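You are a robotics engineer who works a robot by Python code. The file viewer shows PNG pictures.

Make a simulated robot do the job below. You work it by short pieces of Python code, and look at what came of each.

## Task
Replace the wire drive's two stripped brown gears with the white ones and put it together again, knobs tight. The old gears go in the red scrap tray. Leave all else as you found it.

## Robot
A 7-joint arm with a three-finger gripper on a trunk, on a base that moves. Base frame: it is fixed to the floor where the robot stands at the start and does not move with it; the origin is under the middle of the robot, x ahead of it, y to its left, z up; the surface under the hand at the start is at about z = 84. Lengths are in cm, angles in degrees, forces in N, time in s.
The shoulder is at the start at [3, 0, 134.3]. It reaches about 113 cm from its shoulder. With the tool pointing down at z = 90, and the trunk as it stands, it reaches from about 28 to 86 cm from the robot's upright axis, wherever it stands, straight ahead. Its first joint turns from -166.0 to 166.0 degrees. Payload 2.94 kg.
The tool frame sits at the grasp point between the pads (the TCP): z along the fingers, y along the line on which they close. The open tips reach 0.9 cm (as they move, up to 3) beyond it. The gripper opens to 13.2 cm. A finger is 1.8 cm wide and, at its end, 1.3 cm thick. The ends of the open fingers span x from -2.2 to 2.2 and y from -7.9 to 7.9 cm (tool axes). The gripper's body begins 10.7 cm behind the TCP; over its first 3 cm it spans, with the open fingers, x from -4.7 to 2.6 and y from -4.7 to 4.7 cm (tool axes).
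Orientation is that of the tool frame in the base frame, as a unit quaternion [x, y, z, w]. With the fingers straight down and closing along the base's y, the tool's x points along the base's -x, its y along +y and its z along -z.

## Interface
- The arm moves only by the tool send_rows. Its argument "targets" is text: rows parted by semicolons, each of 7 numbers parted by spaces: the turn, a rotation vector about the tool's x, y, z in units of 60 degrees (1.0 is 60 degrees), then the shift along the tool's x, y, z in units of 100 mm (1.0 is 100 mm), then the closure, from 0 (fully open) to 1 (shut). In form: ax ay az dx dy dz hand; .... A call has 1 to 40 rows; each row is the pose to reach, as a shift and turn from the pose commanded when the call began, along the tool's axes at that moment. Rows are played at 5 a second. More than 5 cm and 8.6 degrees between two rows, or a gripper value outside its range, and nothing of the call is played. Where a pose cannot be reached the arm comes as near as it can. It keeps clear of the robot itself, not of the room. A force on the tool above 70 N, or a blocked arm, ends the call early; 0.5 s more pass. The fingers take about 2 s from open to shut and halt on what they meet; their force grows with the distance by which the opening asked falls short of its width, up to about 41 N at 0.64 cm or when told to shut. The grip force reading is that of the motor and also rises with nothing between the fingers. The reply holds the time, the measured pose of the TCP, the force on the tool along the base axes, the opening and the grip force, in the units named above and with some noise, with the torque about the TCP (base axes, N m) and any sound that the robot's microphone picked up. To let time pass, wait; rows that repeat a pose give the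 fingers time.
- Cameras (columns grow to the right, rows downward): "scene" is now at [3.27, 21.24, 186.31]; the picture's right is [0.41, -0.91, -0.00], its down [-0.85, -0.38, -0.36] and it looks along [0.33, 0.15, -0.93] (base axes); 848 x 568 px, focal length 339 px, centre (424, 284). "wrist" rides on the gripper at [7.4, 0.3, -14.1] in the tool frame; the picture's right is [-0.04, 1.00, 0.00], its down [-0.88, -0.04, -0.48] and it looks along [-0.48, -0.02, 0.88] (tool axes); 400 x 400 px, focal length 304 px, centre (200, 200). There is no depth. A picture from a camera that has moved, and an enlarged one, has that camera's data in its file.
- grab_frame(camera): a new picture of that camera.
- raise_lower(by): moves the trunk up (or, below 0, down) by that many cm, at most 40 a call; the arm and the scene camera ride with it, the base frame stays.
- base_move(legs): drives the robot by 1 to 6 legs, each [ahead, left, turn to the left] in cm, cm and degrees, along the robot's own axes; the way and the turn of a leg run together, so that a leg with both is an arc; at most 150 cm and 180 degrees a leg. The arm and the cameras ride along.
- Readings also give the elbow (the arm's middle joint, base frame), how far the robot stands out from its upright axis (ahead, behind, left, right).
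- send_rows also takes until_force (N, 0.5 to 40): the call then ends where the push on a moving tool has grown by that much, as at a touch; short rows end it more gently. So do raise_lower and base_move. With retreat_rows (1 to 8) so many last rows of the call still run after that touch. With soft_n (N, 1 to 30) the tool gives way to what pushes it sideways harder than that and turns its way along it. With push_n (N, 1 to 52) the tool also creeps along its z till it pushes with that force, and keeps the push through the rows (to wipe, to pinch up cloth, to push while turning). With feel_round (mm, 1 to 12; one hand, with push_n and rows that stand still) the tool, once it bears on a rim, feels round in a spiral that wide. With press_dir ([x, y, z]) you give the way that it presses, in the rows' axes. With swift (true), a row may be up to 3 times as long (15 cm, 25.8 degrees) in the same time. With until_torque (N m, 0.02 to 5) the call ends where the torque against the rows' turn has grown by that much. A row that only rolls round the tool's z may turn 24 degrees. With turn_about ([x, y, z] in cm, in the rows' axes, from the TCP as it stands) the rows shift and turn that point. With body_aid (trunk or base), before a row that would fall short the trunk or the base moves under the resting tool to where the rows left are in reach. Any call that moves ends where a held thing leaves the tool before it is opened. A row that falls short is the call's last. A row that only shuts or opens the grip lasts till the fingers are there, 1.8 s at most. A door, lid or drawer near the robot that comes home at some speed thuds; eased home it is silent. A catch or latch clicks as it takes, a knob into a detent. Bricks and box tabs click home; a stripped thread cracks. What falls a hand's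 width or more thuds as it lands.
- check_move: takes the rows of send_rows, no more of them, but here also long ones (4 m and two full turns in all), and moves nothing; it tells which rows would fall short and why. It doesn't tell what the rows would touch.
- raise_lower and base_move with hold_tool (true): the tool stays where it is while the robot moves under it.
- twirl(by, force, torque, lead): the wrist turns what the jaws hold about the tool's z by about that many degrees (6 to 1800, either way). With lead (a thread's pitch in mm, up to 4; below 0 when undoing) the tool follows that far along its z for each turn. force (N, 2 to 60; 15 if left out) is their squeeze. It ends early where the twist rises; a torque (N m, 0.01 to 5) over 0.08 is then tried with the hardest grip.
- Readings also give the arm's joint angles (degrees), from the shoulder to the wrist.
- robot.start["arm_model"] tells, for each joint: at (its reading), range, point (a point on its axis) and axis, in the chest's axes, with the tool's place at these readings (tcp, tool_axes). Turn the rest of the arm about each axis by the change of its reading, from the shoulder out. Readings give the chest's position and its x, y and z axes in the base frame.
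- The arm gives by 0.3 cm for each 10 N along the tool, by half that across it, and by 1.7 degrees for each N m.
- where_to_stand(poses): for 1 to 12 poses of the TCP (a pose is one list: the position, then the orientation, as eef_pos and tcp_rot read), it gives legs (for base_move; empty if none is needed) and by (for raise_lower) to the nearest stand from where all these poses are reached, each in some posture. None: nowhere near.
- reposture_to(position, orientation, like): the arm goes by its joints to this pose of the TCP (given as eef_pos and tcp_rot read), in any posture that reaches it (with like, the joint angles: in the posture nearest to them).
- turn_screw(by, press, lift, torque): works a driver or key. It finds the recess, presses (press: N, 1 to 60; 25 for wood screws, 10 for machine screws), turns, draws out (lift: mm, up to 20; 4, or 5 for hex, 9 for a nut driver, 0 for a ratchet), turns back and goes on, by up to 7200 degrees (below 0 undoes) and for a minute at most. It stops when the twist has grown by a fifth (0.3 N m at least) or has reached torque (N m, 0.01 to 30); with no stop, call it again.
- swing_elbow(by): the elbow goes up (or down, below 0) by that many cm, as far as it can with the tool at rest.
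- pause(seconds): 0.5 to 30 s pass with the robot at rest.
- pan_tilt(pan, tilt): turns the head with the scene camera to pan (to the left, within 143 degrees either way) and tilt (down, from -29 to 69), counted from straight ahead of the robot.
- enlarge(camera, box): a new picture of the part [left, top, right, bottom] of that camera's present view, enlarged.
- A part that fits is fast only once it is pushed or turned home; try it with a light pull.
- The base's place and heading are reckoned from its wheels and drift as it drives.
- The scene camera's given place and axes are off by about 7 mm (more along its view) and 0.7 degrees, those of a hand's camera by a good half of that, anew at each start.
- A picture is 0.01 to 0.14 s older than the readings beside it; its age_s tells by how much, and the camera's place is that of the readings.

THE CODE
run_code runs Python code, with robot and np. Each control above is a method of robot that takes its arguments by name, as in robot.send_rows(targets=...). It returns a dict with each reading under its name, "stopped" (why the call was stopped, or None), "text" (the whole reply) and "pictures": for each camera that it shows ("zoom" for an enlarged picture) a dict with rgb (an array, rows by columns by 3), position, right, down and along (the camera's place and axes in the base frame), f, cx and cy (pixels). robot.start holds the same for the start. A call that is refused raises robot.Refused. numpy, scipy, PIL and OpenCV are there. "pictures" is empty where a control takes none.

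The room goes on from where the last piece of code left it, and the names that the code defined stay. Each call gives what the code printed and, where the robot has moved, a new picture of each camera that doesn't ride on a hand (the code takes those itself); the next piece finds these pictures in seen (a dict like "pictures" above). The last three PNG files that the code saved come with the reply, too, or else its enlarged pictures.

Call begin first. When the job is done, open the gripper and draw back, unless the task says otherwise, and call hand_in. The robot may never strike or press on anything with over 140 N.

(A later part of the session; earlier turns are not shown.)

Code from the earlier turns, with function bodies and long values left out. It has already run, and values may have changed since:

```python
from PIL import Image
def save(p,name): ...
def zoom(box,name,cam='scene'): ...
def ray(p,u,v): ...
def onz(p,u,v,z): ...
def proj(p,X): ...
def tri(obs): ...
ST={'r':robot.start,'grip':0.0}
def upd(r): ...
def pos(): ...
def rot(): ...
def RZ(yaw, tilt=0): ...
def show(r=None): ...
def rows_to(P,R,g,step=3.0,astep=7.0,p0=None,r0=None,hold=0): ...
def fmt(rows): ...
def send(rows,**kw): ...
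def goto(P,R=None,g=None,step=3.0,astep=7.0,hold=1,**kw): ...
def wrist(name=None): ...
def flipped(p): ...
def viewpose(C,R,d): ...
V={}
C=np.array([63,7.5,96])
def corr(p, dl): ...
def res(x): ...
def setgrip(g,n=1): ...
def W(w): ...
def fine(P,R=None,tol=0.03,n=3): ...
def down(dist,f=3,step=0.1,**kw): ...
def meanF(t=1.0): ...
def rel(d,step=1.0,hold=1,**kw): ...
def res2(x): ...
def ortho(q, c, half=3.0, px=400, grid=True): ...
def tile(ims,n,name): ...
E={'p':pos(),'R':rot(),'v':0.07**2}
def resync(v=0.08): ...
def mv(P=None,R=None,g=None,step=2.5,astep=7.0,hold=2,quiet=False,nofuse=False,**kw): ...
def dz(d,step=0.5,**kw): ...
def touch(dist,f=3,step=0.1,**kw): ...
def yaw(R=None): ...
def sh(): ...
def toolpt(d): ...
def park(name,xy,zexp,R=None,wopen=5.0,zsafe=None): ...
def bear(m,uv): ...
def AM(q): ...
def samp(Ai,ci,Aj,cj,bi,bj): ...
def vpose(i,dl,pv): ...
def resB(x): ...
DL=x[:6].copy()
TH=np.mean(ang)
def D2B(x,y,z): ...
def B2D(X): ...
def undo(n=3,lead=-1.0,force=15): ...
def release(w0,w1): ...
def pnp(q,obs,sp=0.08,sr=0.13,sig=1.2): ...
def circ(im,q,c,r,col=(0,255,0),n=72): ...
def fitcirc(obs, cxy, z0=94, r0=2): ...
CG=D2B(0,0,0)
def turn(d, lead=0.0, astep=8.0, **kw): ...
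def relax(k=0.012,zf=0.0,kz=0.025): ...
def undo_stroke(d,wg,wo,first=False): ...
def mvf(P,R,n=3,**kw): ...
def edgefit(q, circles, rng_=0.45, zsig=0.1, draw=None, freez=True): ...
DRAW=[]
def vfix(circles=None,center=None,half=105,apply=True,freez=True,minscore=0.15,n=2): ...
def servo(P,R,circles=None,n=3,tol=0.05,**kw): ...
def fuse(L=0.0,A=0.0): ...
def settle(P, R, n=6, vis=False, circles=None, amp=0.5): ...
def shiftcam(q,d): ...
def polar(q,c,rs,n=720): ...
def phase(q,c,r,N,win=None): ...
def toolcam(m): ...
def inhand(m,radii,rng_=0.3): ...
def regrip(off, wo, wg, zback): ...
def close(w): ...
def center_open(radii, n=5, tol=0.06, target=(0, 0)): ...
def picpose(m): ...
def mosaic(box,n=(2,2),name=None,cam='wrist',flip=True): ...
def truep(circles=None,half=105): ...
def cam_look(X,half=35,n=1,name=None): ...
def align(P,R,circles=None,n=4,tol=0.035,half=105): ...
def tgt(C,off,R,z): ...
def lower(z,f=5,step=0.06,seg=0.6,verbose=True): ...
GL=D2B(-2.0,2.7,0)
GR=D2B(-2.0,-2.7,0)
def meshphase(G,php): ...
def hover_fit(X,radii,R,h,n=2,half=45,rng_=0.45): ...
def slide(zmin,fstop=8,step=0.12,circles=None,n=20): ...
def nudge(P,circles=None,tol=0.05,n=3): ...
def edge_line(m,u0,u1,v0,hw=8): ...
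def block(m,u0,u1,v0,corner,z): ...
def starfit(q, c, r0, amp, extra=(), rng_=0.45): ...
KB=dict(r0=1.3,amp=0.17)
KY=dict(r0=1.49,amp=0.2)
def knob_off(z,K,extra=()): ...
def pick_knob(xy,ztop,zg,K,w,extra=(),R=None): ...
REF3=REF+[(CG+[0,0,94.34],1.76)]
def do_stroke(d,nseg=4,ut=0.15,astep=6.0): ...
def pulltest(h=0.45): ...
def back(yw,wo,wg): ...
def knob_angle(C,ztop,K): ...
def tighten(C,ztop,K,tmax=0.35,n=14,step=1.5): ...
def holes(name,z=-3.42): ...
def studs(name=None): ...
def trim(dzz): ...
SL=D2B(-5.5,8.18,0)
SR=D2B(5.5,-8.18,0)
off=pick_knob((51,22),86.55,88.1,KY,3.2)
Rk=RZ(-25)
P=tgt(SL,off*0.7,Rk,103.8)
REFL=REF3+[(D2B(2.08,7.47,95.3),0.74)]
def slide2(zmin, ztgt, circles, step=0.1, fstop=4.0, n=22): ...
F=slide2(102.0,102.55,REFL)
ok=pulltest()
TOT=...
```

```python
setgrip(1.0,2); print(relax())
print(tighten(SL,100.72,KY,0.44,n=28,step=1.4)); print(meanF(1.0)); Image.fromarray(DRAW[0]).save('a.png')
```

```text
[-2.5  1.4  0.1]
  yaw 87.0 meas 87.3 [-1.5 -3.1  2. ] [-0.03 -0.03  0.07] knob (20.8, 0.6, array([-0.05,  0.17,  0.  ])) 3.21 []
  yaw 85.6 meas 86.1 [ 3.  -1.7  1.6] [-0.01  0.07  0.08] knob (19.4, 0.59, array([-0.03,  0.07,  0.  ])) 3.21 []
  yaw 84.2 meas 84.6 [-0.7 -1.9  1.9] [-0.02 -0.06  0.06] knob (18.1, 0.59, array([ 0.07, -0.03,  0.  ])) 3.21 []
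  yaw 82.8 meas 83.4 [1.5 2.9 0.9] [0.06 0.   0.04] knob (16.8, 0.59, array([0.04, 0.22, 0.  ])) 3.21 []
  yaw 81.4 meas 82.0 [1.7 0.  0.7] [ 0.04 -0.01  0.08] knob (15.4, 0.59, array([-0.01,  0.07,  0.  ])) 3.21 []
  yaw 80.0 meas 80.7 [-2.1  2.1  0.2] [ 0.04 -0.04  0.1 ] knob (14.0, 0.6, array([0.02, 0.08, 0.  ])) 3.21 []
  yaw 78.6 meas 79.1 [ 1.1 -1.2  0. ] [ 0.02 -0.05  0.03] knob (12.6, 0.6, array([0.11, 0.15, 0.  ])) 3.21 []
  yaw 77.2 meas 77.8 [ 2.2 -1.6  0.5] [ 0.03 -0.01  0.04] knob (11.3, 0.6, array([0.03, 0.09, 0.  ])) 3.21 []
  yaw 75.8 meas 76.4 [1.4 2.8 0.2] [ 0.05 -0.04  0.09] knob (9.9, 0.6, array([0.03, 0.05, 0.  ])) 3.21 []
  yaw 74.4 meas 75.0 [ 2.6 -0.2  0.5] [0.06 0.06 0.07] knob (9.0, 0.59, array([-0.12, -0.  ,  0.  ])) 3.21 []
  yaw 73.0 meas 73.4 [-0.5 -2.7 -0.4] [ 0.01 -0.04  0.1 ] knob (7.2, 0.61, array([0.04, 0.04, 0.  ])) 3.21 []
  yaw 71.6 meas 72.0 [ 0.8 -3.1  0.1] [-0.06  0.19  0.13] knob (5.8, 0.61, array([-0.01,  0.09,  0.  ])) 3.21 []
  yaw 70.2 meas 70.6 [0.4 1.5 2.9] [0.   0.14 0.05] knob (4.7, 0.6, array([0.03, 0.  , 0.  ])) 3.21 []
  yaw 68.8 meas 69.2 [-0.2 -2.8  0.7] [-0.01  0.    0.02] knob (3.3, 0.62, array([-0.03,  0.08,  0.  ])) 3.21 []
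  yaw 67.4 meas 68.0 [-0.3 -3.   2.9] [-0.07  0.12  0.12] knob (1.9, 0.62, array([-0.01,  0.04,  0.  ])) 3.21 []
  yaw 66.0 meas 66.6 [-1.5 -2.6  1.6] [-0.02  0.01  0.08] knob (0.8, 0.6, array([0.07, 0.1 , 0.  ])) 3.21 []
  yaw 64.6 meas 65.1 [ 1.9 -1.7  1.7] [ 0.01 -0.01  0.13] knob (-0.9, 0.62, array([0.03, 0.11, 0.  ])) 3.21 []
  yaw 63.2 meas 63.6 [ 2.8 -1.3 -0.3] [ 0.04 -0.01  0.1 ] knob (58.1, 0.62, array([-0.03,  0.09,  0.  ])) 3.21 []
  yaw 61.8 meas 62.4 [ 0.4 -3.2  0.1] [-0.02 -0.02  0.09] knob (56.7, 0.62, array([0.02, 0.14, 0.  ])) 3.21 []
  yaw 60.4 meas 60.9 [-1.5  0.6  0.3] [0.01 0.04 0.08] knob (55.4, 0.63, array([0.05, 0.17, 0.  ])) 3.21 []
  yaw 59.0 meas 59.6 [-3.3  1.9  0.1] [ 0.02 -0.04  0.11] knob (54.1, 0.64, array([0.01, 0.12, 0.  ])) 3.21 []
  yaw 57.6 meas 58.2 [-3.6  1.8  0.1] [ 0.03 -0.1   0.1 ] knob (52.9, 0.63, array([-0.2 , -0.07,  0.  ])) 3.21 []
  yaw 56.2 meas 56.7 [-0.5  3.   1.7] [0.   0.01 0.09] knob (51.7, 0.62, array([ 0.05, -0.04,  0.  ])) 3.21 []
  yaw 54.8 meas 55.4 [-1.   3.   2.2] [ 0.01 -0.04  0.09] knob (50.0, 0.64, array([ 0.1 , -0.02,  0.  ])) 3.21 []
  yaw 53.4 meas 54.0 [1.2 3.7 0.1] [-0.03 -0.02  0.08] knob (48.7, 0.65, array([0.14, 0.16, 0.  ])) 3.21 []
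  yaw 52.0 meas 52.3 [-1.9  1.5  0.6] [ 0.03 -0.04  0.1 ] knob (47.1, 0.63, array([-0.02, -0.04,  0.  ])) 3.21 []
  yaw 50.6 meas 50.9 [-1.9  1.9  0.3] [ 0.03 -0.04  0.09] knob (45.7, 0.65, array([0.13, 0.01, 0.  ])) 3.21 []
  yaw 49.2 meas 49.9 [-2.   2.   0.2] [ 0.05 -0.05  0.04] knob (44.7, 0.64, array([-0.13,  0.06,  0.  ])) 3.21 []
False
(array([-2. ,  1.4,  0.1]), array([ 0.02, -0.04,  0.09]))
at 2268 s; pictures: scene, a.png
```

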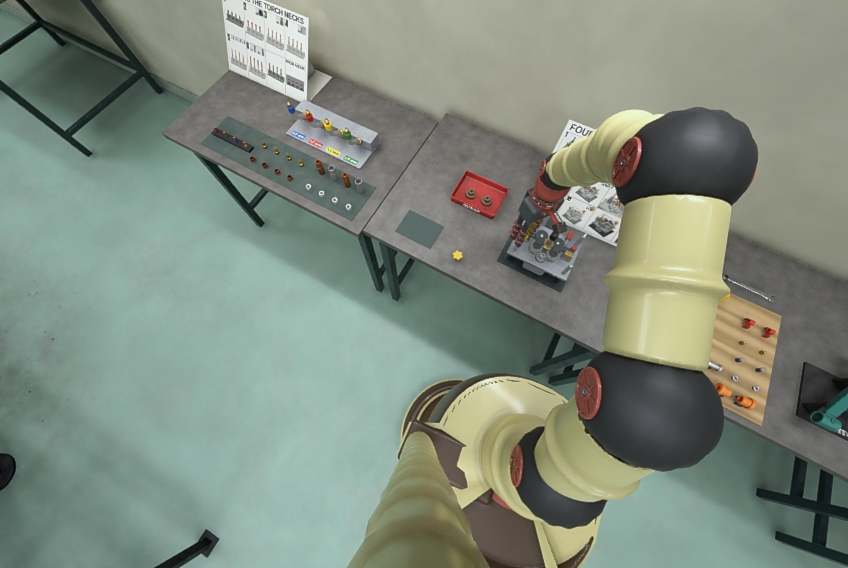

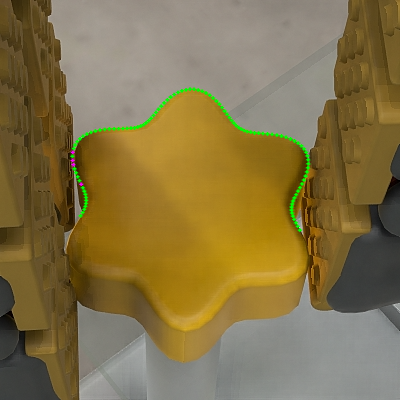

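```python
print(ST['r']['text'])
for i in range(12):
    r=turn(-4,0.1,astep=1.0,hold=2); F,T=meanF(0.8); extra=[k for k in r.keys() if k not in robot.start and k not in ('mean force','turned',"joints allow a turn about the tool's z of")]
    print('  yaw %.1f'%yaw(),F,T,knob_angle(SL,100.72,KY)[0],extra)
    if T[2]>0.3: break
Image.fromarray(DRAW[0]).save('a.png')
Ssc=robot.grab_frame(camera='scene')['pictures']['scene']; u,v=proj(Ssc,SL+[0,0,98]); zoom([u-36,v-24,u+36,v+24],'b.png');
```

```text
time_s: 2268.2
eef_pos: [59.08, 14.04, 102.07]
tcp_rot: [-0.421, 0.907, 0.0, -0.002]
force: [-2.0, 1.4, 0.1]
mean force: [-1.88, 2.25, 0.06]
torque: [0.02, -0.04, 0.09]
grip_width: 3.21
finger_force: 39.3
joint angles: [-13.9, 23.9, 36.7, 85.4, -0.2, 33.9, -35.7]
elbow: [32.67, 7.59, 161.04]
trunk travel left (down, up): [-39.8, 14.2]
robot x, y, heading: [-0.39, 0.1, 0.1]
stands out: [65.1, 27.0, 30.3, 27.0]
chest position: [0.72, 0.34, 133.3]
chest axes: [[1.0, 0.0, -0.0047], [0.0, 1.0, -0.0025], [0.0047, 0.0025, 1.0]]
head pan, tilt: [24.0, 68.8]
  yaw 45.2 [-2.   1.6 -0.5] [ 0.01 -0.03  0.11] 40.7 []
  yaw 41.2 [-3.   0.5  0.1] [-0.04  0.02  0.09] 37.2 []
  yaw 37.2 [-2.6  1.   0. ] [0.   0.04 0.09] 33.1 []
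  yaw 33.2 [-2.3  0.9  1. ] [-0.04 -0.03  0.12] 29.1 []
  yaw 29.2 [-0.5  2.6 -0.6] [ 0.04 -0.04  0.12] 25.5 []
  yaw 25.2 [-0.5  3.  -0.6] [-0.01  0.01  0.08] 21.3 []
  yaw 21.2 [ 0.4  3.3 -0.4] [ 0.01 -0.03  0.09] 17.4 []
  yaw 17.2 [-2.4  2.1 -0.4] [-0.08  0.    0.12] 13.3 []
  yaw 13.2 [ 0.4 -0.3  1.9] [-0.04  0.04  0.15] 9.9 []
  yaw 9.2 [-2.5  2.1 -0.6] [-0.03 -0.03  0.12] 6.0 []
  yaw 5.2 [-1.8  2.1 -0.8] [ 0.02 -0.01  0.11] 2.2 []
  yaw 1.2 [-0.4  3.3  0.3] [0.   0.   0.11] 58.4 []
at 2294 s; pictures: scene, a.png, b.png
```

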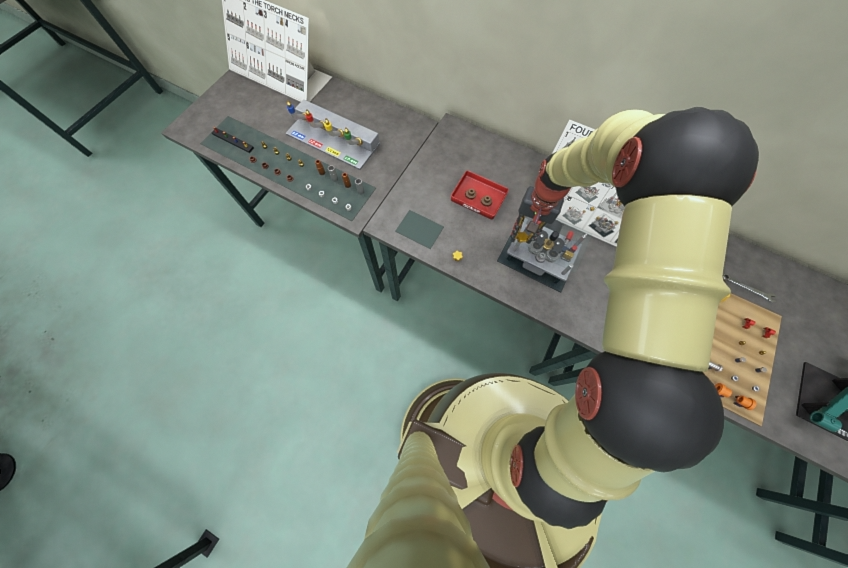

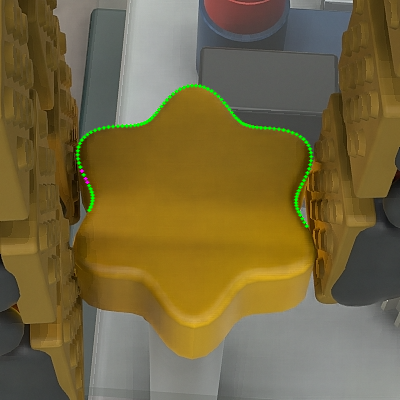

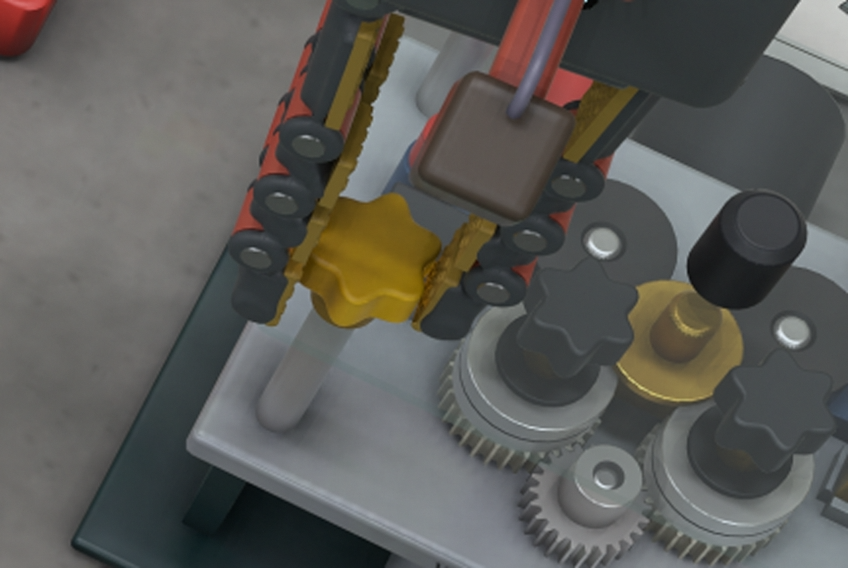

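```python
def creep(n,step=6,tmax=0.3,C=None):
    for i in range(n):
        r=turn(-step,0.1,astep=1.2,hold=2); F,T=meanF(0.8); extra=[k for k in r.keys() if k not in robot.start and k not in ('mean force','turned',"joints allow a turn about the tool's z of")]
        print('  yaw %.1f'%yaw(),F,T,knob_angle(C,100.72,KY)[0],extra)
        if T[2]>tmax: return True
    return False
print(creep(20,6,0.25,SL)); Image.fromarray(DRAW[0]).save('a.png')
```

```text
yaw -4.8 [-2.8  1.4 -0.1] [0.03 0.03 0.18] 52.8 []
  yaw -10.8 [-5.4  4.2  1.3] [-0.1   0.18  0.21] 47.6 []
  yaw -16.8 [-3.3  0.8  0.7] [ 0.05 -0.03  0.11] 41.5 []
  yaw -22.8 [-2.5  3.   0.9] [0.01 0.01 0.16] 35.8 []
  yaw -28.8 [-0.7  2.9  0.1] [-0.01  0.    0.2 ] 30.1 []
  yaw -34.8 [ 0.1  3.8 -0.6] [-0.01  0.03  0.15] 24.3 []
  yaw -40.8 [-0.5  3.3  0.8] [ 0.06 -0.04  0.19] 18.3 []
  yaw -46.8 [-2.5  1.7  0.3] [ 0.04 -0.04  0.18] 12.9 []
  yaw -52.8 [-2.9  1.3  0.2] [0.11 0.   0.18] 7.9 []
  yaw -58.8 [-1.3  3.4  1.1] [-0.01  0.03  0.2 ] 3.7 []
  yaw -64.8 [-3.4  2.1  0.2] [ 0.05 -0.01  0.16] 1.2 []
  yaw -70.8 [-4.5  3.1  1.4] [0.04 0.   0.21] -0.9 []
  yaw -76.8 [-1.3  6.1 -0.3] [0.14 0.   0.24] 56.8 []
  yaw -82.8 [-0.1  2.7  0.2] [ 0.12 -0.03  0.21] 51.7 []
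  yaw -88.8 [-1.5  6.5 -0.4] [0.2  0.08 0.23] 46.7 []
  yaw -94.8 [-1.2  5.7  0.3] [ 0.12 -0.02  0.2 ] 41.0 []
  yaw -100.8 [-2.2  5.5  1.5] [ 0.07 -0.08  0.27] 35.5 []
True
at 2333 s; pictures: scene, a.png
```

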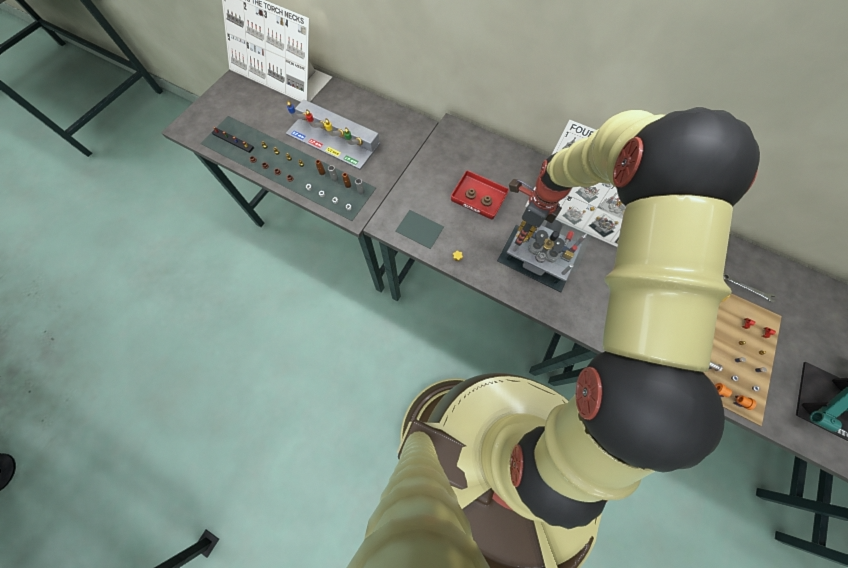

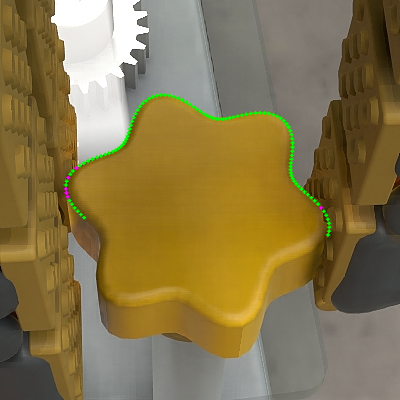

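```python
setgrip(W(4.2),2); turn(130,0,astep=20); mv(E['p']+[-0.02,0.04,0.02],nofuse=True); print(knob_angle(SL,100.72,KY))
setgrip(W(3.5),2); setgrip(1.0,3); print(relax())
print(tighten(SL,100.72,KY,0.42,n=24,step=2.5)); print(meanF(1.0)); Image.fromarray(DRAW[0]).save('a.png')
```

```text
(35.5, 0.69, array([ 0.03, -0.04,  0.  ]))
[-1.1 -0.1 -0.2]
  yaw 26.7 meas 27.7 [-3.8  2.8  2. ] [-0.03  0.03  0.21] knob (35.0, 0.65, array([-0.01,  0.08,  0.  ])) 3.18 []
  yaw 24.2 meas 25.1 [-3.5  1.1  1.7] [-0.05  0.03  0.24] knob (33.2, 0.61, array([0.08, 0.11, 0.  ])) 3.18 []
  yaw 21.7 meas 22.4 [-4.   0.7  1.9] [0.01 0.04 0.28] knob (32.0, 0.62, array([0.12, 0.1 , 0.  ])) 3.18 []
  yaw 19.2 meas 19.9 [-1.8 -2.2  0.3] [-0.06  0.08  0.29] knob (31.2, 0.62, array([0.11, 0.11, 0.  ])) 3.18 []
  yaw 16.7 meas 17.6 [-3.2  0.4 -0.2] [-0.01  0.02  0.28] knob (29.8, 0.62, array([0.17, 0.05, 0.  ])) 3.18 []
  yaw 14.2 meas 14.9 [-4.2  1.   0.9] [-0.04  0.15  0.26] knob (27.9, 0.62, array([ 0.05, -0.02,  0.  ])) 3.18 []
  yaw 11.7 meas 12.5 [-2.6 -0.2  0.5] [0.12 0.03 0.28] knob (26.6, 0.61, array([-0.  , -0.02,  0.  ])) 3.18 []
  yaw 9.2 meas 10.2 [-3.2  0.6  0. ] [-0.03  0.08  0.33] knob (24.8, 0.6, array([-0.15,  0.09,  0.  ])) 3.18 []
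  yaw 6.7 meas 7.5 [-3.7  0.3  1.8] [0.02 0.03 0.39] knob (23.2, 0.57, array([ 0.06, -0.01,  0.  ])) 3.18 []
  yaw 4.2 meas 5.0 [-3.2  1.5  2.2] [0.   0.08 0.35] knob (21.4, 0.57, array([ 0.11, -0.06,  0.  ])) 3.19 []
  yaw 1.7 meas 2.3 [-4.8  2.8  2.4] [0.06 0.06 0.27] knob (19.3, 0.57, array([ 0.  , -0.05,  0.  ])) 3.19 []
  yaw -0.8 meas 0.1 [-3.9  3.9 -0.2] [0.1  0.2  0.36] knob (17.3, 0.57, array([-0.01,  0.14,  0.  ])) 3.19 []
  yaw -3.3 meas -2.4 [-3.   0.6  0.1] [0.07 0.02 0.36] knob (15.0, 0.58, array([ 0.03, -0.01,  0.  ])) 3.19 []
  yaw -5.8 meas -4.8 [-3.3  0.1  0.2] [0.07 0.06 0.39] knob (13.0, 0.57, array([-0.15,  0.13,  0.  ])) 3.19 []
  yaw -8.3 meas -7.2 [-3.2  0.3 -0.6] [-0.06  0.22  0.36] knob (11.2, 0.59, array([0.04, 0.08, 0.  ])) 3.19 []
  yaw -10.8 meas -10.2 [-1.6  3.2  0.9] [0.02 0.05 0.26] knob (10.1, 0.62, array([0.07, 0.03, 0.  ])) 3.15 []
  yaw -13.3 meas -12.4 [0.9 2.8 0.2] [0.01 0.02 0.27] knob (9.7, 0.61, array([0.05, 0.1 , 0.  ])) 3.15 []
  yaw -15.8 meas -14.8 [1.3 2.6 1.2] [ 0.07 -0.01  0.4 ] knob (8.2, 0.61, array([0.04, 0.09, 0.  ])) 3.15 []
  yaw -18.3 meas -17.4 [ 3.2 -0.7  1.9] [-0.03 -0.08  0.51] knob (8.3, 0.58, array([0.06, 0.04, 0.  ])) 3.15 []
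True
(array([ 3.7, -1.6,  3. ]), array([ 0.04, -0.05,  0.48]))
at 2375 s; pictures: scene, a.png
```

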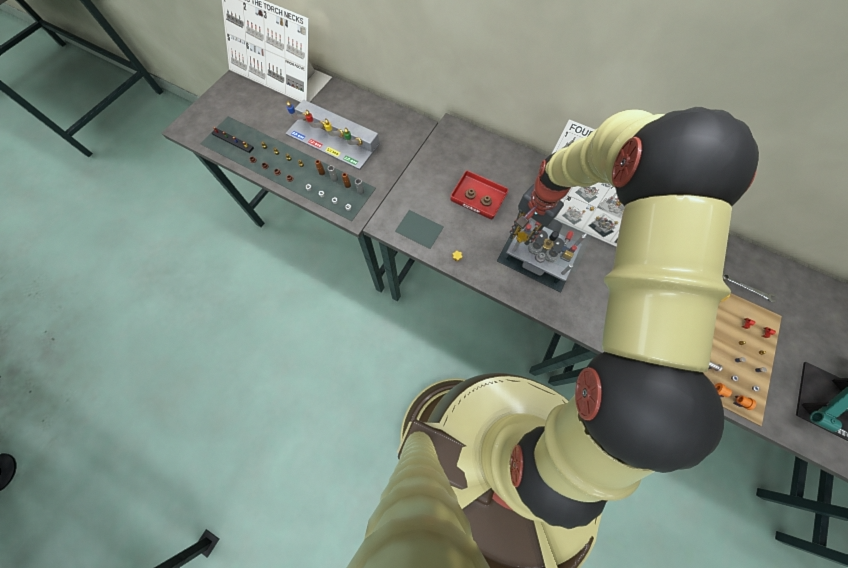

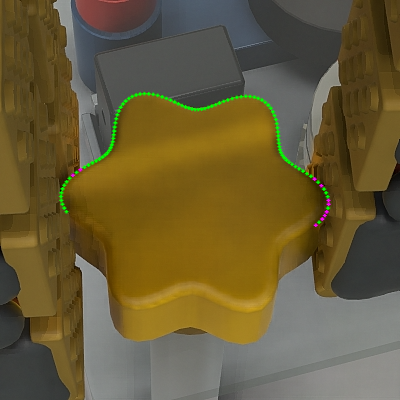

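```python
print(tighten(SL,100.72,KY,0.56,n=4,step=1.0))
setgrip(W(4.4),2); print(knob_angle(SL,100.72,KY)); resync(); dz(3,0.3); print(knob_angle(SL,100.72,KY)); Image.fromarray(DRAW[0]).save('a.png')
```

```text
yaw -19.3 meas -18.1 [ 3.4 -0.5  1.6] [ 0.04 -0.07  0.53] knob (8.2, 0.56, array([-0.04,  0.01,  0.  ])) 3.15 []
  yaw -20.3 meas -19.1 [1.6 2.7 2.6] [ 0.05 -0.05  0.56] knob (8.8, 0.55, array([-0.  ,  0.03,  0.  ])) 3.15 []
  yaw -21.3 meas -20.0 [ 2.6  2.2 -0.2] [ 0.06 -0.05  0.48] knob (8.3, 0.59, array([-0.04, -0.01,  0.  ])) 3.15 []
  yaw -22.3 meas -21.0 [1.6 2.9 1.6] [ 0.06 -0.04  0.54] knob (8.5, 0.59, array([-0.04,  0.  ,  0.  ])) 3.15 []
False
(8.4, 0.66, array([0.02, 0.1 , 0.  ]))
(8.4, 0.65, array([0.03, 0.01, 0.  ]))
at 2385 s; pictures: scene, a.png
```

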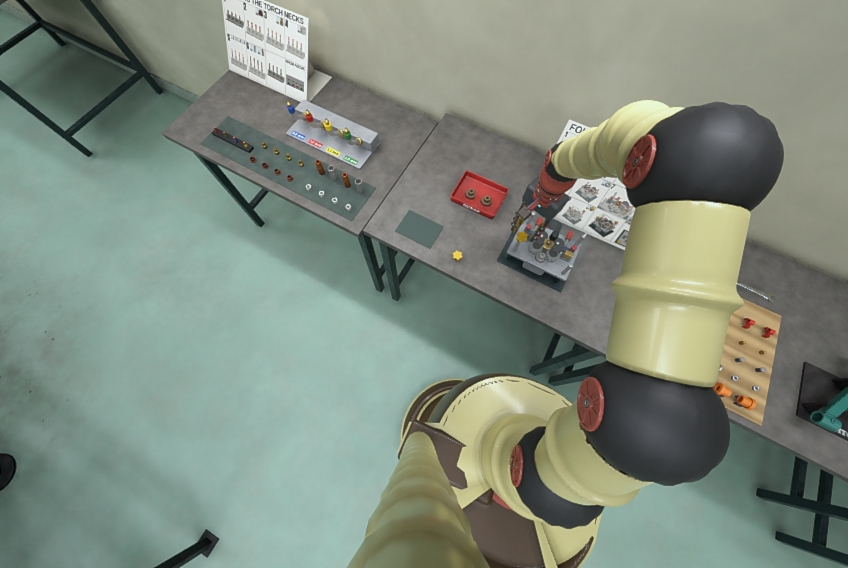

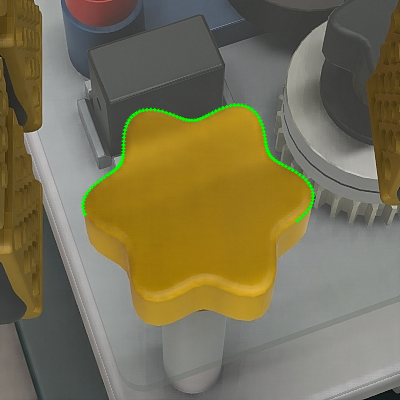

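```python
dz(3,1.0); mv([52,30,108],RZ(0)); setgrip(W(4.8),2); mv([52,30,91.8],RZ(0))
off=pick_knob((52,30),86.55,88.15,KY,3.2); Image.fromarray(DRAW[0]).save('a.png')
Rk=RZ(135)
mv([52,30,108]); mv([62,10,108],RZ(70)); mv([*SR[:2],108],Rk); mv(tgt(SR,off,Rk,104.5),Rk)
P=tgt(SR,off*0.5,Rk,103.8)
REFR=REF3+[(D2B(2.08,-7.47,95.3),0.74)]
align(P,Rk,REFR,half=125); Image.fromarray(DRAW[0]).save('b.png')
```

```text
hover [0.22 0.02 0.  ] 0.66
  hover [0.06 0.   0.  ] 0.66
  open [0.08 0.04 0.  ] 0.66
t 2401.0 pos [52.3, 30.03, 88.15] yaw/pitch/roll [ 0.2  0.1 -0.1] F [-0.3, -0.5, -0.5] T [-0.01, 0.0, 0.02] w 3.2 ff 37.9 stop None
   est [52.33 30.   88.15] yaw 0.0
-1.4000000000000086 (array([-0.05,  0.03,  0.  ]), np.float64(0.6632116438047367), np.float64(31.30784029393936))
-1.5000000000000084 (array([0.01, 0.03, 0.  ]), np.float64(0.6681290503857974), np.float64(31.437261778432585))
-1.6000000000000085 (array([0.06, 0.03, 0.  ]), np.float64(0.6671007419125898), np.float64(31.19994528899467))
-1.7000000000000086 (array([0.12, 0.02, 0.  ]), np.float64(0.6600183777204777), np.float64(31.34790767052718))
-1.8000000000000085 (array([0.18, 0.02, 0.  ]), np.float64(0.6398542150067323), np.float64(31.322304601359818))
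  align err [ 0.1  -0.09 -0.04] score 0.28
  align err [-0.04 -0.    0.03] score 0.28
  align err [-0.08  0.05 -0.04] score 0.28
  align err [-0.05  0.02 -0.02] score 0.28
at 2418 s; pictures: scene, a.png, b.png
```

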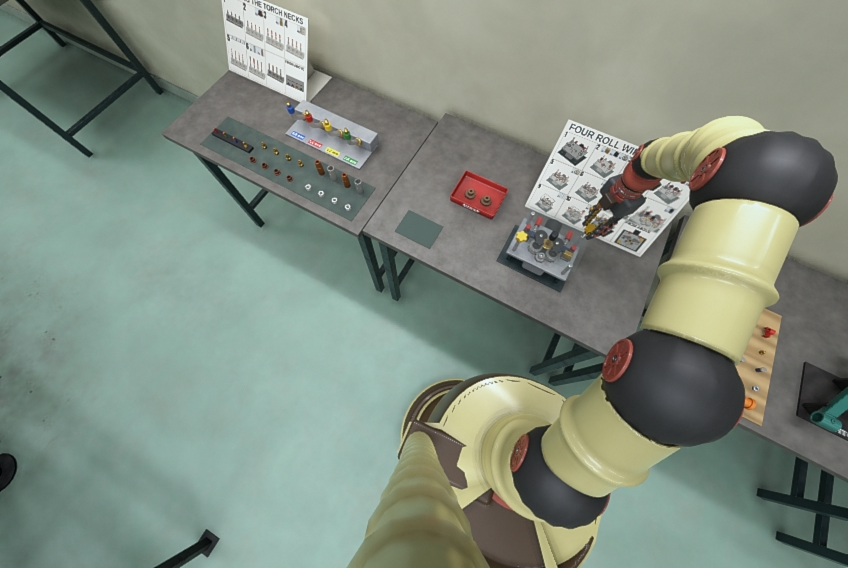

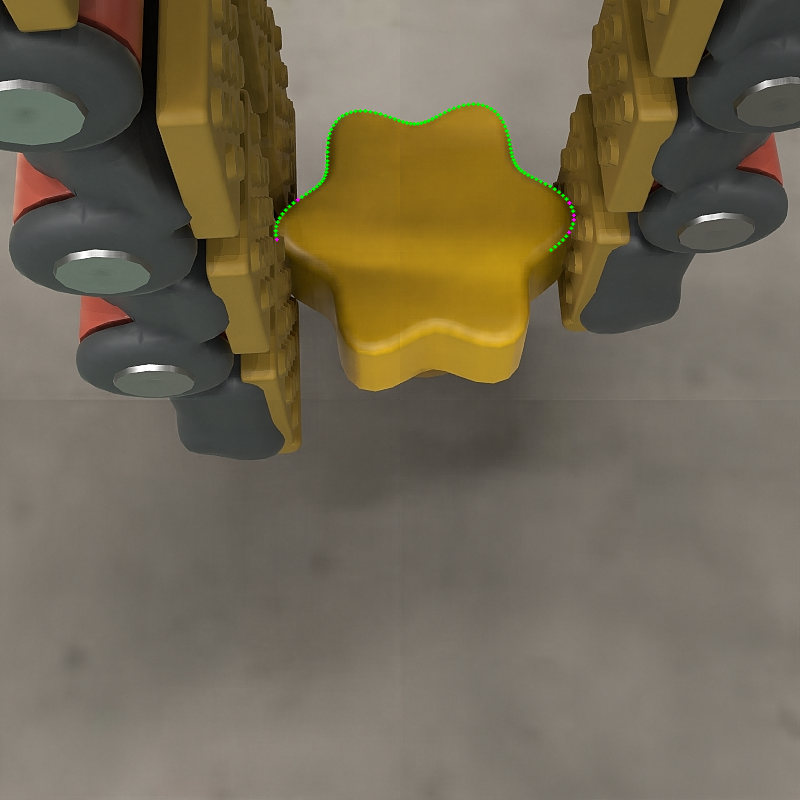

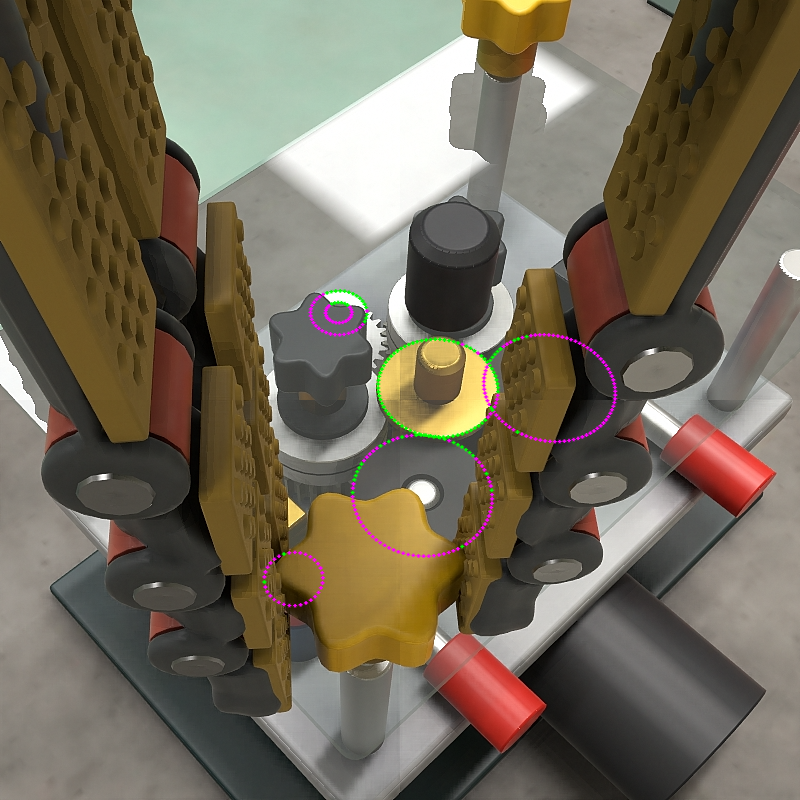

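```python
ok=lower(103.55,f=3)
F=slide2(102.0,102.6,REFR); print(F,P)
mosaic([120,70,280,230],(1,1),'b.png');
```

```text
z 103.55 meas [ 68.67  -3.23 103.7 ] F [0.0, 0.1, 0.4] T [-0.01, -0.01, -0.01]  []
103.45 [ 68.79  -3.39 103.68] 0.29 [0.0, 0.5, -0.9] [0.03, -0.02, -0.05]
103.35 [ 68.74  -3.33 103.44] 0.29 [-0.2, 0.2, -0.4] [-0.01, -0.01, -0.04]
103.25 [ 68.73  -3.39 103.42] 0.28 [1.3, -0.9, -0.8] [0.03, -0.01, -0.01]
103.15 [ 68.75  -3.35 103.31] 0.30 [-0.1, 0.0, 0.5] [0.01, 0.02, -0.01]
103.05 [ 68.8   -3.39 103.24] 0.28 [-1.5, 0.4, 1.3] [0.01, 0.05, 0.01]
102.95 [ 68.69  -3.38 103.12] 0.29 [0.0, 0.1, 0.0] [0.03, 0.02, -0.05]
102.85 [ 68.67  -3.33 102.97] 0.29 [-0.3, -0.2, 0.5] [0.0, -0.02, 0.03]
102.75 [ 68.6   -3.31 102.71] 0.29 [-1.4, -0.7, -0.9] [0.0, 0.09, -0.04]
102.65 [ 68.63  -3.33 102.77] 0.29 [-2.7, -1.1, -0.4] [-0.02, 0.07, -0.03]
102.55 [ 68.63  -3.31 102.68] 0.29 [-0.3, 0.5, -1.2] [0.01, 0.01, 0.03]
102.45 [ 68.58  -3.25 102.5 ] 0.28 [-1.9, 1.7, 2.2] [-0.03, 0.01, -0.03]
102.35 [ 68.57  -3.29 102.53] 0.28 [-2.0, 0.8, 4.4] [-0.03, 0.05, 0.01]
[-3.3  0.2  4.1] [ 68.66  -3.35 103.8 ]
at 2437 s; pictures: scene, b.png
```

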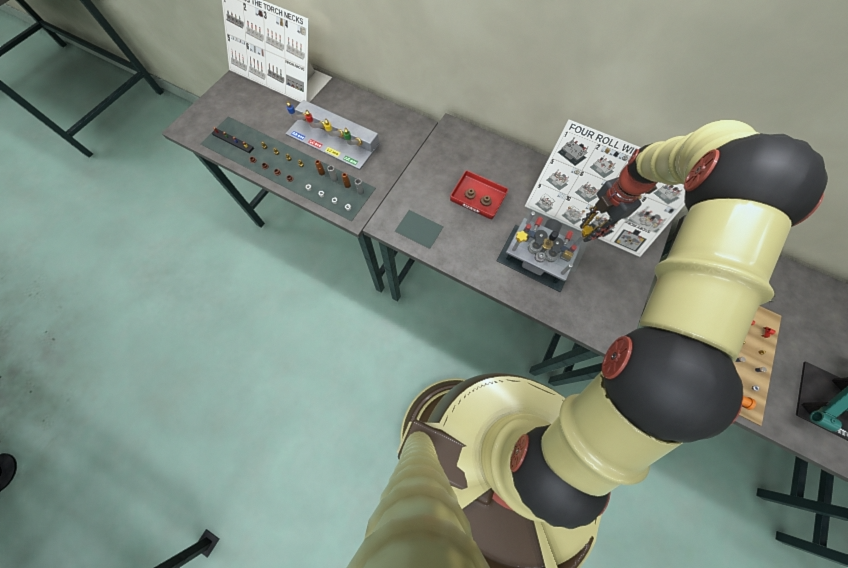

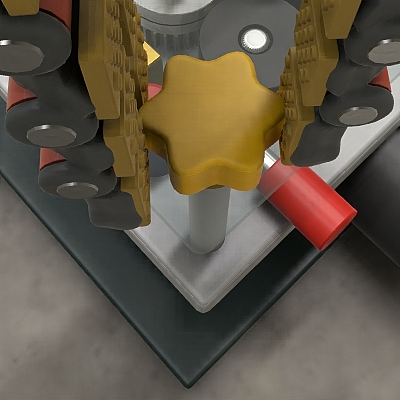

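```python
mv(E['p']+[-0.04,0.0,-0.02],nofuse=True)
print(do_stroke(270,nseg=4)); ok=pulltest(); print(ok)
assert ok
setgrip(W(4.2),2); mv(E['p']+[0,0,0.2],nofuse=True); TOT=270
for i in range(7):
    back(130,4.2,2.6)
    t,stop=do_stroke(260,nseg=3,ut=0.14,astep=5); TOT-=t
    if stop or TOT>1600: break
print(TOT); print(meanF()); sh()
mosaic([120,70,280,230],(1,1),'b.png');
```

```text
yaw 68 z 102.31 [0.5, 0.7, 3.4] [0.03, 0.06, 0.02]  []
  yaw 0 z 102.29 [1.5, -1.2, 2.8] [-0.04, 0.0, -0.02]  []
  yaw -67 z 102.27 [0.9, -4.7, 3.6] [-0.27, 0.18, 0.04]  []
  yaw -135 z 102.26 [-2.6, -2.5, 6.1] [0.02, 0.04, 0.03]  []
(-270.0, False)
  pull [-1.3 -1.8  3.8] [ 2.  -2.1 -6.2]  0.45
True
  yaw 43 z 102.43 [3.6, 1.3, 0.4] [0.11, -0.14, 0.02]  []
  yaw -43 z 102.41 [3.7, -3.6, 0.4] [-0.24, -0.08, 0.02]  []
  yaw -130 z 102.38 [0.7, -2.5, 0.3] [-0.03, -0.03, 0.06]  []
  yaw 43 z 102.36 [5.6, 0.6, 0.3] [0.07, 0.0, 0.02]  []
  yaw -43 z 102.33 [3.6, -4.2, -0.2] [-0.2, -0.07, 0.01]  []
  yaw -130 z 102.31 [2.9, -3.8, 0.5] [0.02, -0.03, 0.04]  []
  yaw 43 z 102.29 [6.1, -0.7, 0.8] [0.05, -0.12, 0.03]  []
  yaw -43 z 102.26 [3.2, -2.5, 1.1] [-0.24, -0.05, 0.04]  []
  yaw -130 z 102.24 [0.5, -2.7, 2.6] [0.04, 0.0, 0.01]  []
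  yaw 43 z 102.21 [5.6, -0.4, 0.0] [0.05, -0.21, 0.02]  []
  yaw -43 z 102.19 [4.0, -3.8, -0.8] [-0.24, -0.1, 0.03]  []
  yaw -130 z 102.17 [0.7, -3.2, 0.4] [-0.03, 0.18, 0.0]  []
  yaw 43 z 102.14 [2.4, -0.5, -0.2] [0.04, -0.02, 0.04]  []
  yaw -11 z 102.13 [1.2, -1.2, -0.3] [0.01, -0.08, -0.12] stopped in row 12: the torque grew by the amount asked; the commanded pose is now the measured one []
1451.0222119243167
(array([-1. , -0.3,  0.1]), array([-0.04, -0.01, -0.04]))
t 2545.9 pos [68.51, -3.2, 102.15] yaw/pitch/roll [-11.   -0.2  -0.1] F [-1.0, -0.3, 0.1] T [-0.04, -0.01, -0.04] w 3.17 ff 24.6 stop None
   est [ 68.48  -3.3  102.13] yaw -11.0
at 2546 s; pictures: scene, b.png
```

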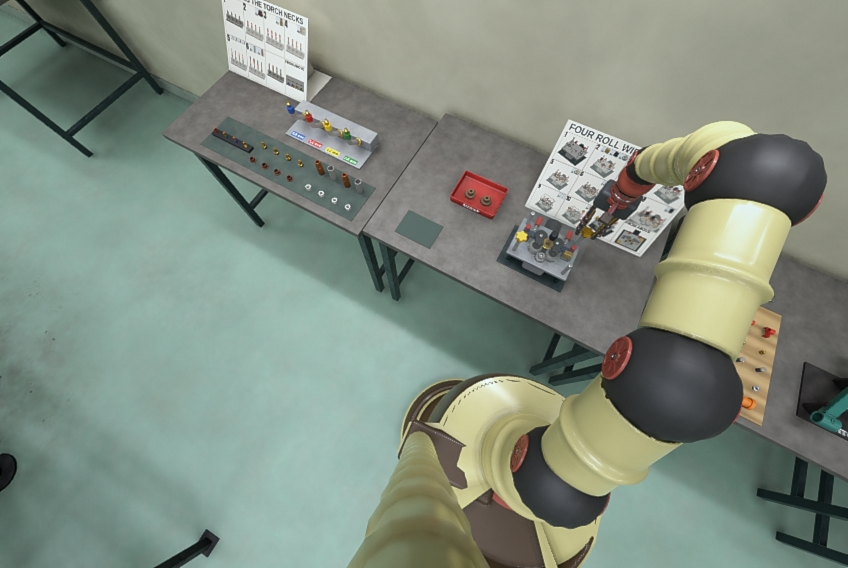

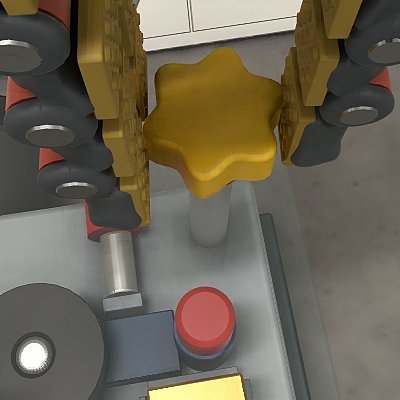

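```python
setgrip(W(4.2),2); resync(); turn(140,0,astep=20); mv([68.56,-3.33,102.12],RZ(yaw()),nofuse=True)
setgrip(W(3.5),2); setgrip(1.0,3); print(relax())
print(creep(26,8,0.27,SR)); sh()
```

```text
[-0.2  0.2  0.6]
  yaw 121.0 [-3.7  1.6  3.6] [ 0.02 -0.03  0.06] 28.3 []
  yaw 113.0 [1.3 0.6 3.1] [ 0.01 -0.02  0.11] 19.8 []
  yaw 105.0 [2.3 1.1 4.9] [ 0.04 -0.01  0.06] 12.3 []
  yaw 97.0 [3.7 1.7 3.7] [-0.02 -0.03  0.11] 4.2 []
  yaw 89.0 [1.4 2.  2.1] [0.04 0.01 0.11] 56.2 []
  yaw 81.0 [ 5.5  3.8 -0.1] [ 0.06 -0.01  0.12] 48.0 []
  yaw 73.0 [4.6 1.2 1.1] [0.07 0.06 0.12] 40.3 []
  yaw 65.0 [4.7 1.2 1.3] [0.07 0.08 0.12] 32.5 []
  yaw 57.0 [4.8 1.  0.6] [0.05 0.05 0.15] 24.6 []
  yaw 49.0 [ 3.9 -1.4 -0.2] [-0.01  0.02  0.17] 16.7 []
  yaw 41.0 [ 5.5 -1.3  0.9] [0.06 0.02 0.19] 9.0 []
  yaw 33.0 [ 3.1 -0.4  2. ] [0.11 0.03 0.16] 2.7 []
  yaw 25.0 [ 4.2 -1.7 -0.2] [ 0.08 -0.07  0.19] 57.8 []
  yaw 17.0 [ 0.7 -2.6  3. ] [ 0.05 -0.02  0.22] 51.0 []
  yaw 9.0 [ 0.2 -2.6  3.2] [0.06 0.04 0.14] 44.5 []
  yaw 1.0 [ 0.1 -3.4  3.4] [ 0.01 -0.04  0.15] 42.2 []
  yaw -7.0 [-1.8 -1.4  2. ] [-0.13  0.04  0.16] 37.4 []
  yaw -15.0 [-4.2 -1.7  3.4] [0.02 0.06 0.18] 30.1 []
  yaw -23.0 [-1.4 -1.6  2.6] [ 0.02 -0.06  0.19] 22.7 []
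  yaw -31.0 [-2.4 -0.7  1.2] [-0.02 -0.03  0.21] 14.7 []
  yaw -39.0 [-2.8 -0.7 -0.2] [0.03 0.01 0.21] 7.6 []
  yaw -47.0 [-3.2  1.   2.4] [-0.07  0.15  0.26] 0.0 []
  yaw -55.0 [-1.7 -0.7  2.8] [ 0.03 -0.02  0.24] 53.0 []
  yaw -63.0 [-1.3 -1.6  2.9] [0.05 0.03 0.32] 51.9 []
True
t 2618.8 pos [68.48, -3.29, 102.09] yaw/pitch/roll [-62.1   0.3   0. ] F [-1.3, -1.6, 2.9] T [0.05, 0.03, 0.32] w 3.17 ff 40.7 stop None
   est [ 68.56  -3.33 102.07] yaw -63.0
at 2619 s; pictures: scene, 4183_zoom.png, 4187_zoom.png, 4191_zoom.png
```

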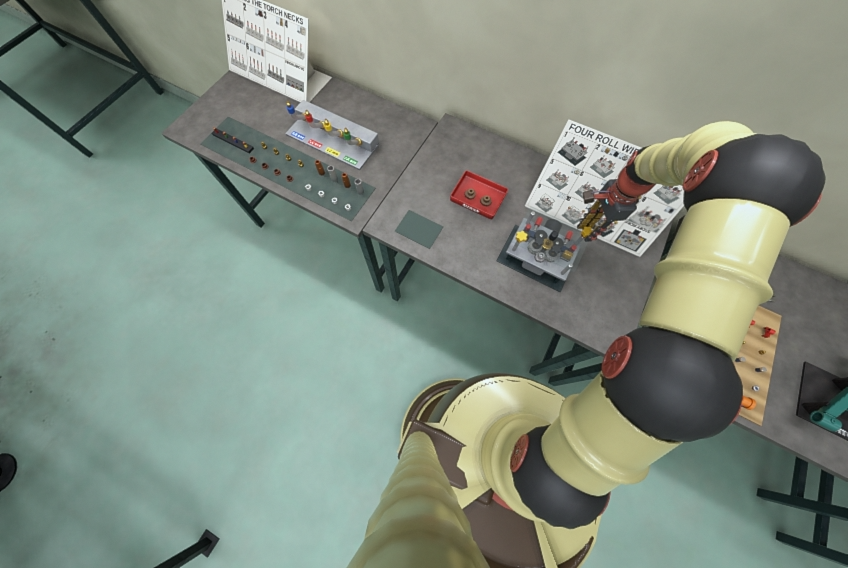

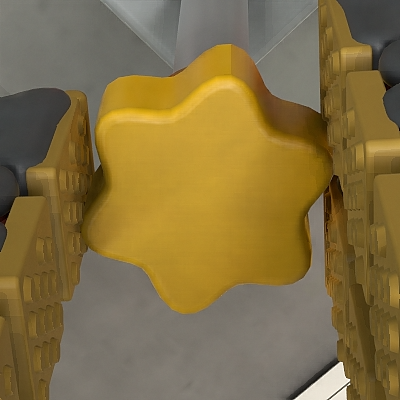

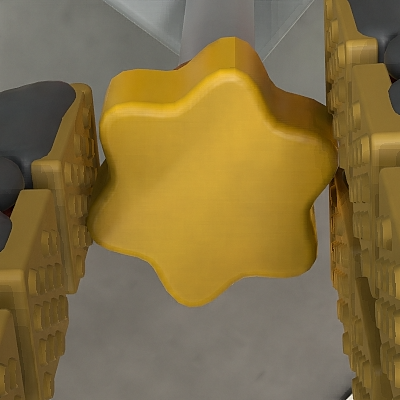

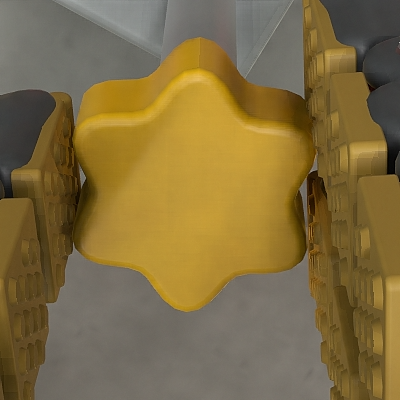

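```python
setgrip(W(4.2),2); turn(120,0,astep=20); mv(E['p']+[0.0,0.0,0.04],nofuse=True); print(knob_angle(SR,100.72,KY))
setgrip(W(3.5),2); setgrip(1.0,3); print(relax())
print(tighten(SR,100.72,KY,0.47,n=30,step=2.2)); print(meanF(1.0)); Image.fromarray(DRAW[0]).save('a.png')
```

```text
(52.0, 0.72, array([-0.02,  0.06,  0.  ]))
[ 3.1 -1.3 -0.5]
  yaw 54.8 meas 56.1 [ 0.1 -3.1  1.7] [-0.04  0.06  0.52] knob (51.7, 0.58, array([-0.06,  0.05,  0.  ])) 3.15 []
True
(array([ 0.9, -3.2,  2.3]), array([-0.02,  0.09,  0.5 ]))
at 2628 s; pictures: scene, a.png
```

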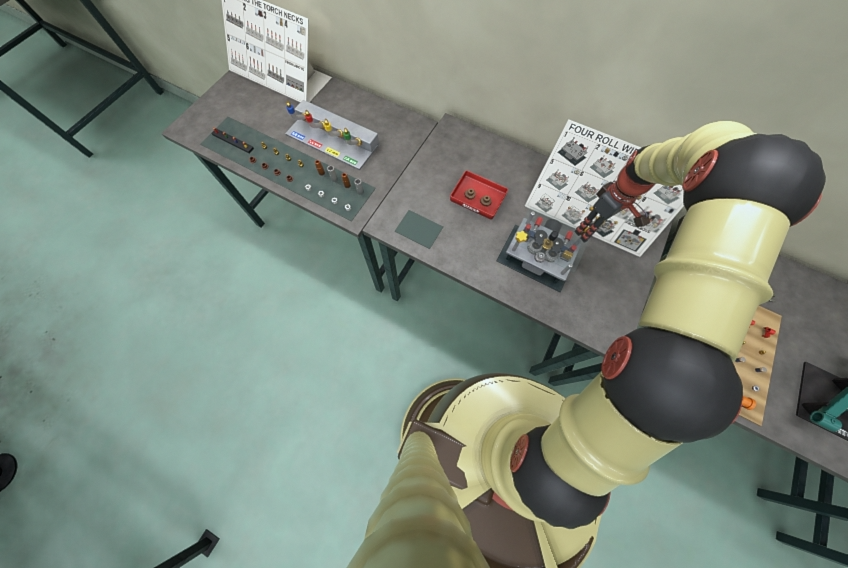

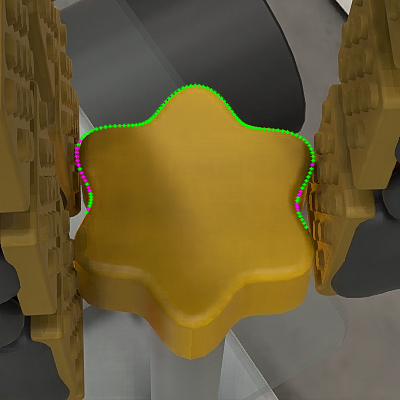

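```python
setgrip(W(4.6),2); print(knob_angle(SR,100.72,KY)); resync(); dz(3,0.3); dz(6,1.5); setgrip(0.0)
R=RZ(0); mv(viewpose(C,R,36),R); upd(robot.pause(seconds=0.6))
FIN=corr(mosaic([80,80,320,320],(3,3),'a.png'),DL); d,s=edgefit(FIN,REF3); Fp=shiftcam(FIN,d); print(d,s)
q0=corr(V[0],DL); d,s=edgefit(q0,REF3); q0=shiftcam(q0,d)
for nm,qq in (('before',q0),('now',Fp)):
    for G,z,K in ((SL,100.72,KY),(SR,100.72,KY),(GL,97.15,KB),(GR,97.15,KB)): print(nm,starfit(qq,G+[0,0,z],**K))
    print(nm,'handle',edgefit(qq,[(CG+[0,0,100.8],0.76),(CG+[0,0,100.47],1.09)],freez=False))
RL=RZ(TH,-30); PL=viewpose(D2B(0,0,96),RL,36); print(PL)
r=mv(PL+[0,0,4],RL); r=mv(PL,RL); upd(robot.pause(seconds=0.6)); sh()
mosaic([90,110,310,257],(3,2),'b.png');
```

```text
(52.0, 0.72, array([ 0.01, -0.03,  0.  ]))
[-0.08  0.05  0.09] 0.42813875954769537
before (array([0.08, 0.  , 0.  ]), np.float64(0.5947756864430591), np.float64(30.54684504476154))
before (array([ 0.  , -0.04,  0.  ]), np.float64(0.6167738577851495), np.float64(30.745843466933167))
before (array([-0.11, -0.03,  0.  ]), np.float64(0.38886523865258127), np.float64(26.18780664337172))
before (array([-0.13,  0.03,  0.  ]), np.float64(0.2815536123097506), np.float64(24.018208212803145))
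before handle (array([-0.06, -0.  ,  0.  ]), np.float64(0.5454445745612062))
now (array([0.07, 0.02, 0.  ]), np.float64(0.6127827745066051), np.float64(8.467834617988414))
now (array([ 0.03, -0.05,  0.  ]), np.float64(0.6727213053915508), np.float64(51.54386964187903))
now (array([-0.1 , -0.03,  0.  ]), np.float64(0.3825970718905229), np.float64(11.050946024360073))
now (array([-0.12,  0.04,  0.  ]), np.float64(0.28520542767055335), np.float64(18.416942130397434))
now handle (array([-0.09, -0.04,  0.  ]), np.float64(0.5514561697141009))
[ 46.64   7.15 106.19]
t 2641.6 pos [46.76, 7.11, 106.13] yaw/pitch/roll [ -5.7 -29.9  -2.9] F [-0.2, -0.3, -0.1] T [0.0, -0.01, 0.03] w 13.15 ff 0.1 stop None
   est [ 46.66   7.12 106.18] yaw -5.6
at 2642 s; pictures: scene, a.png, b.png
```

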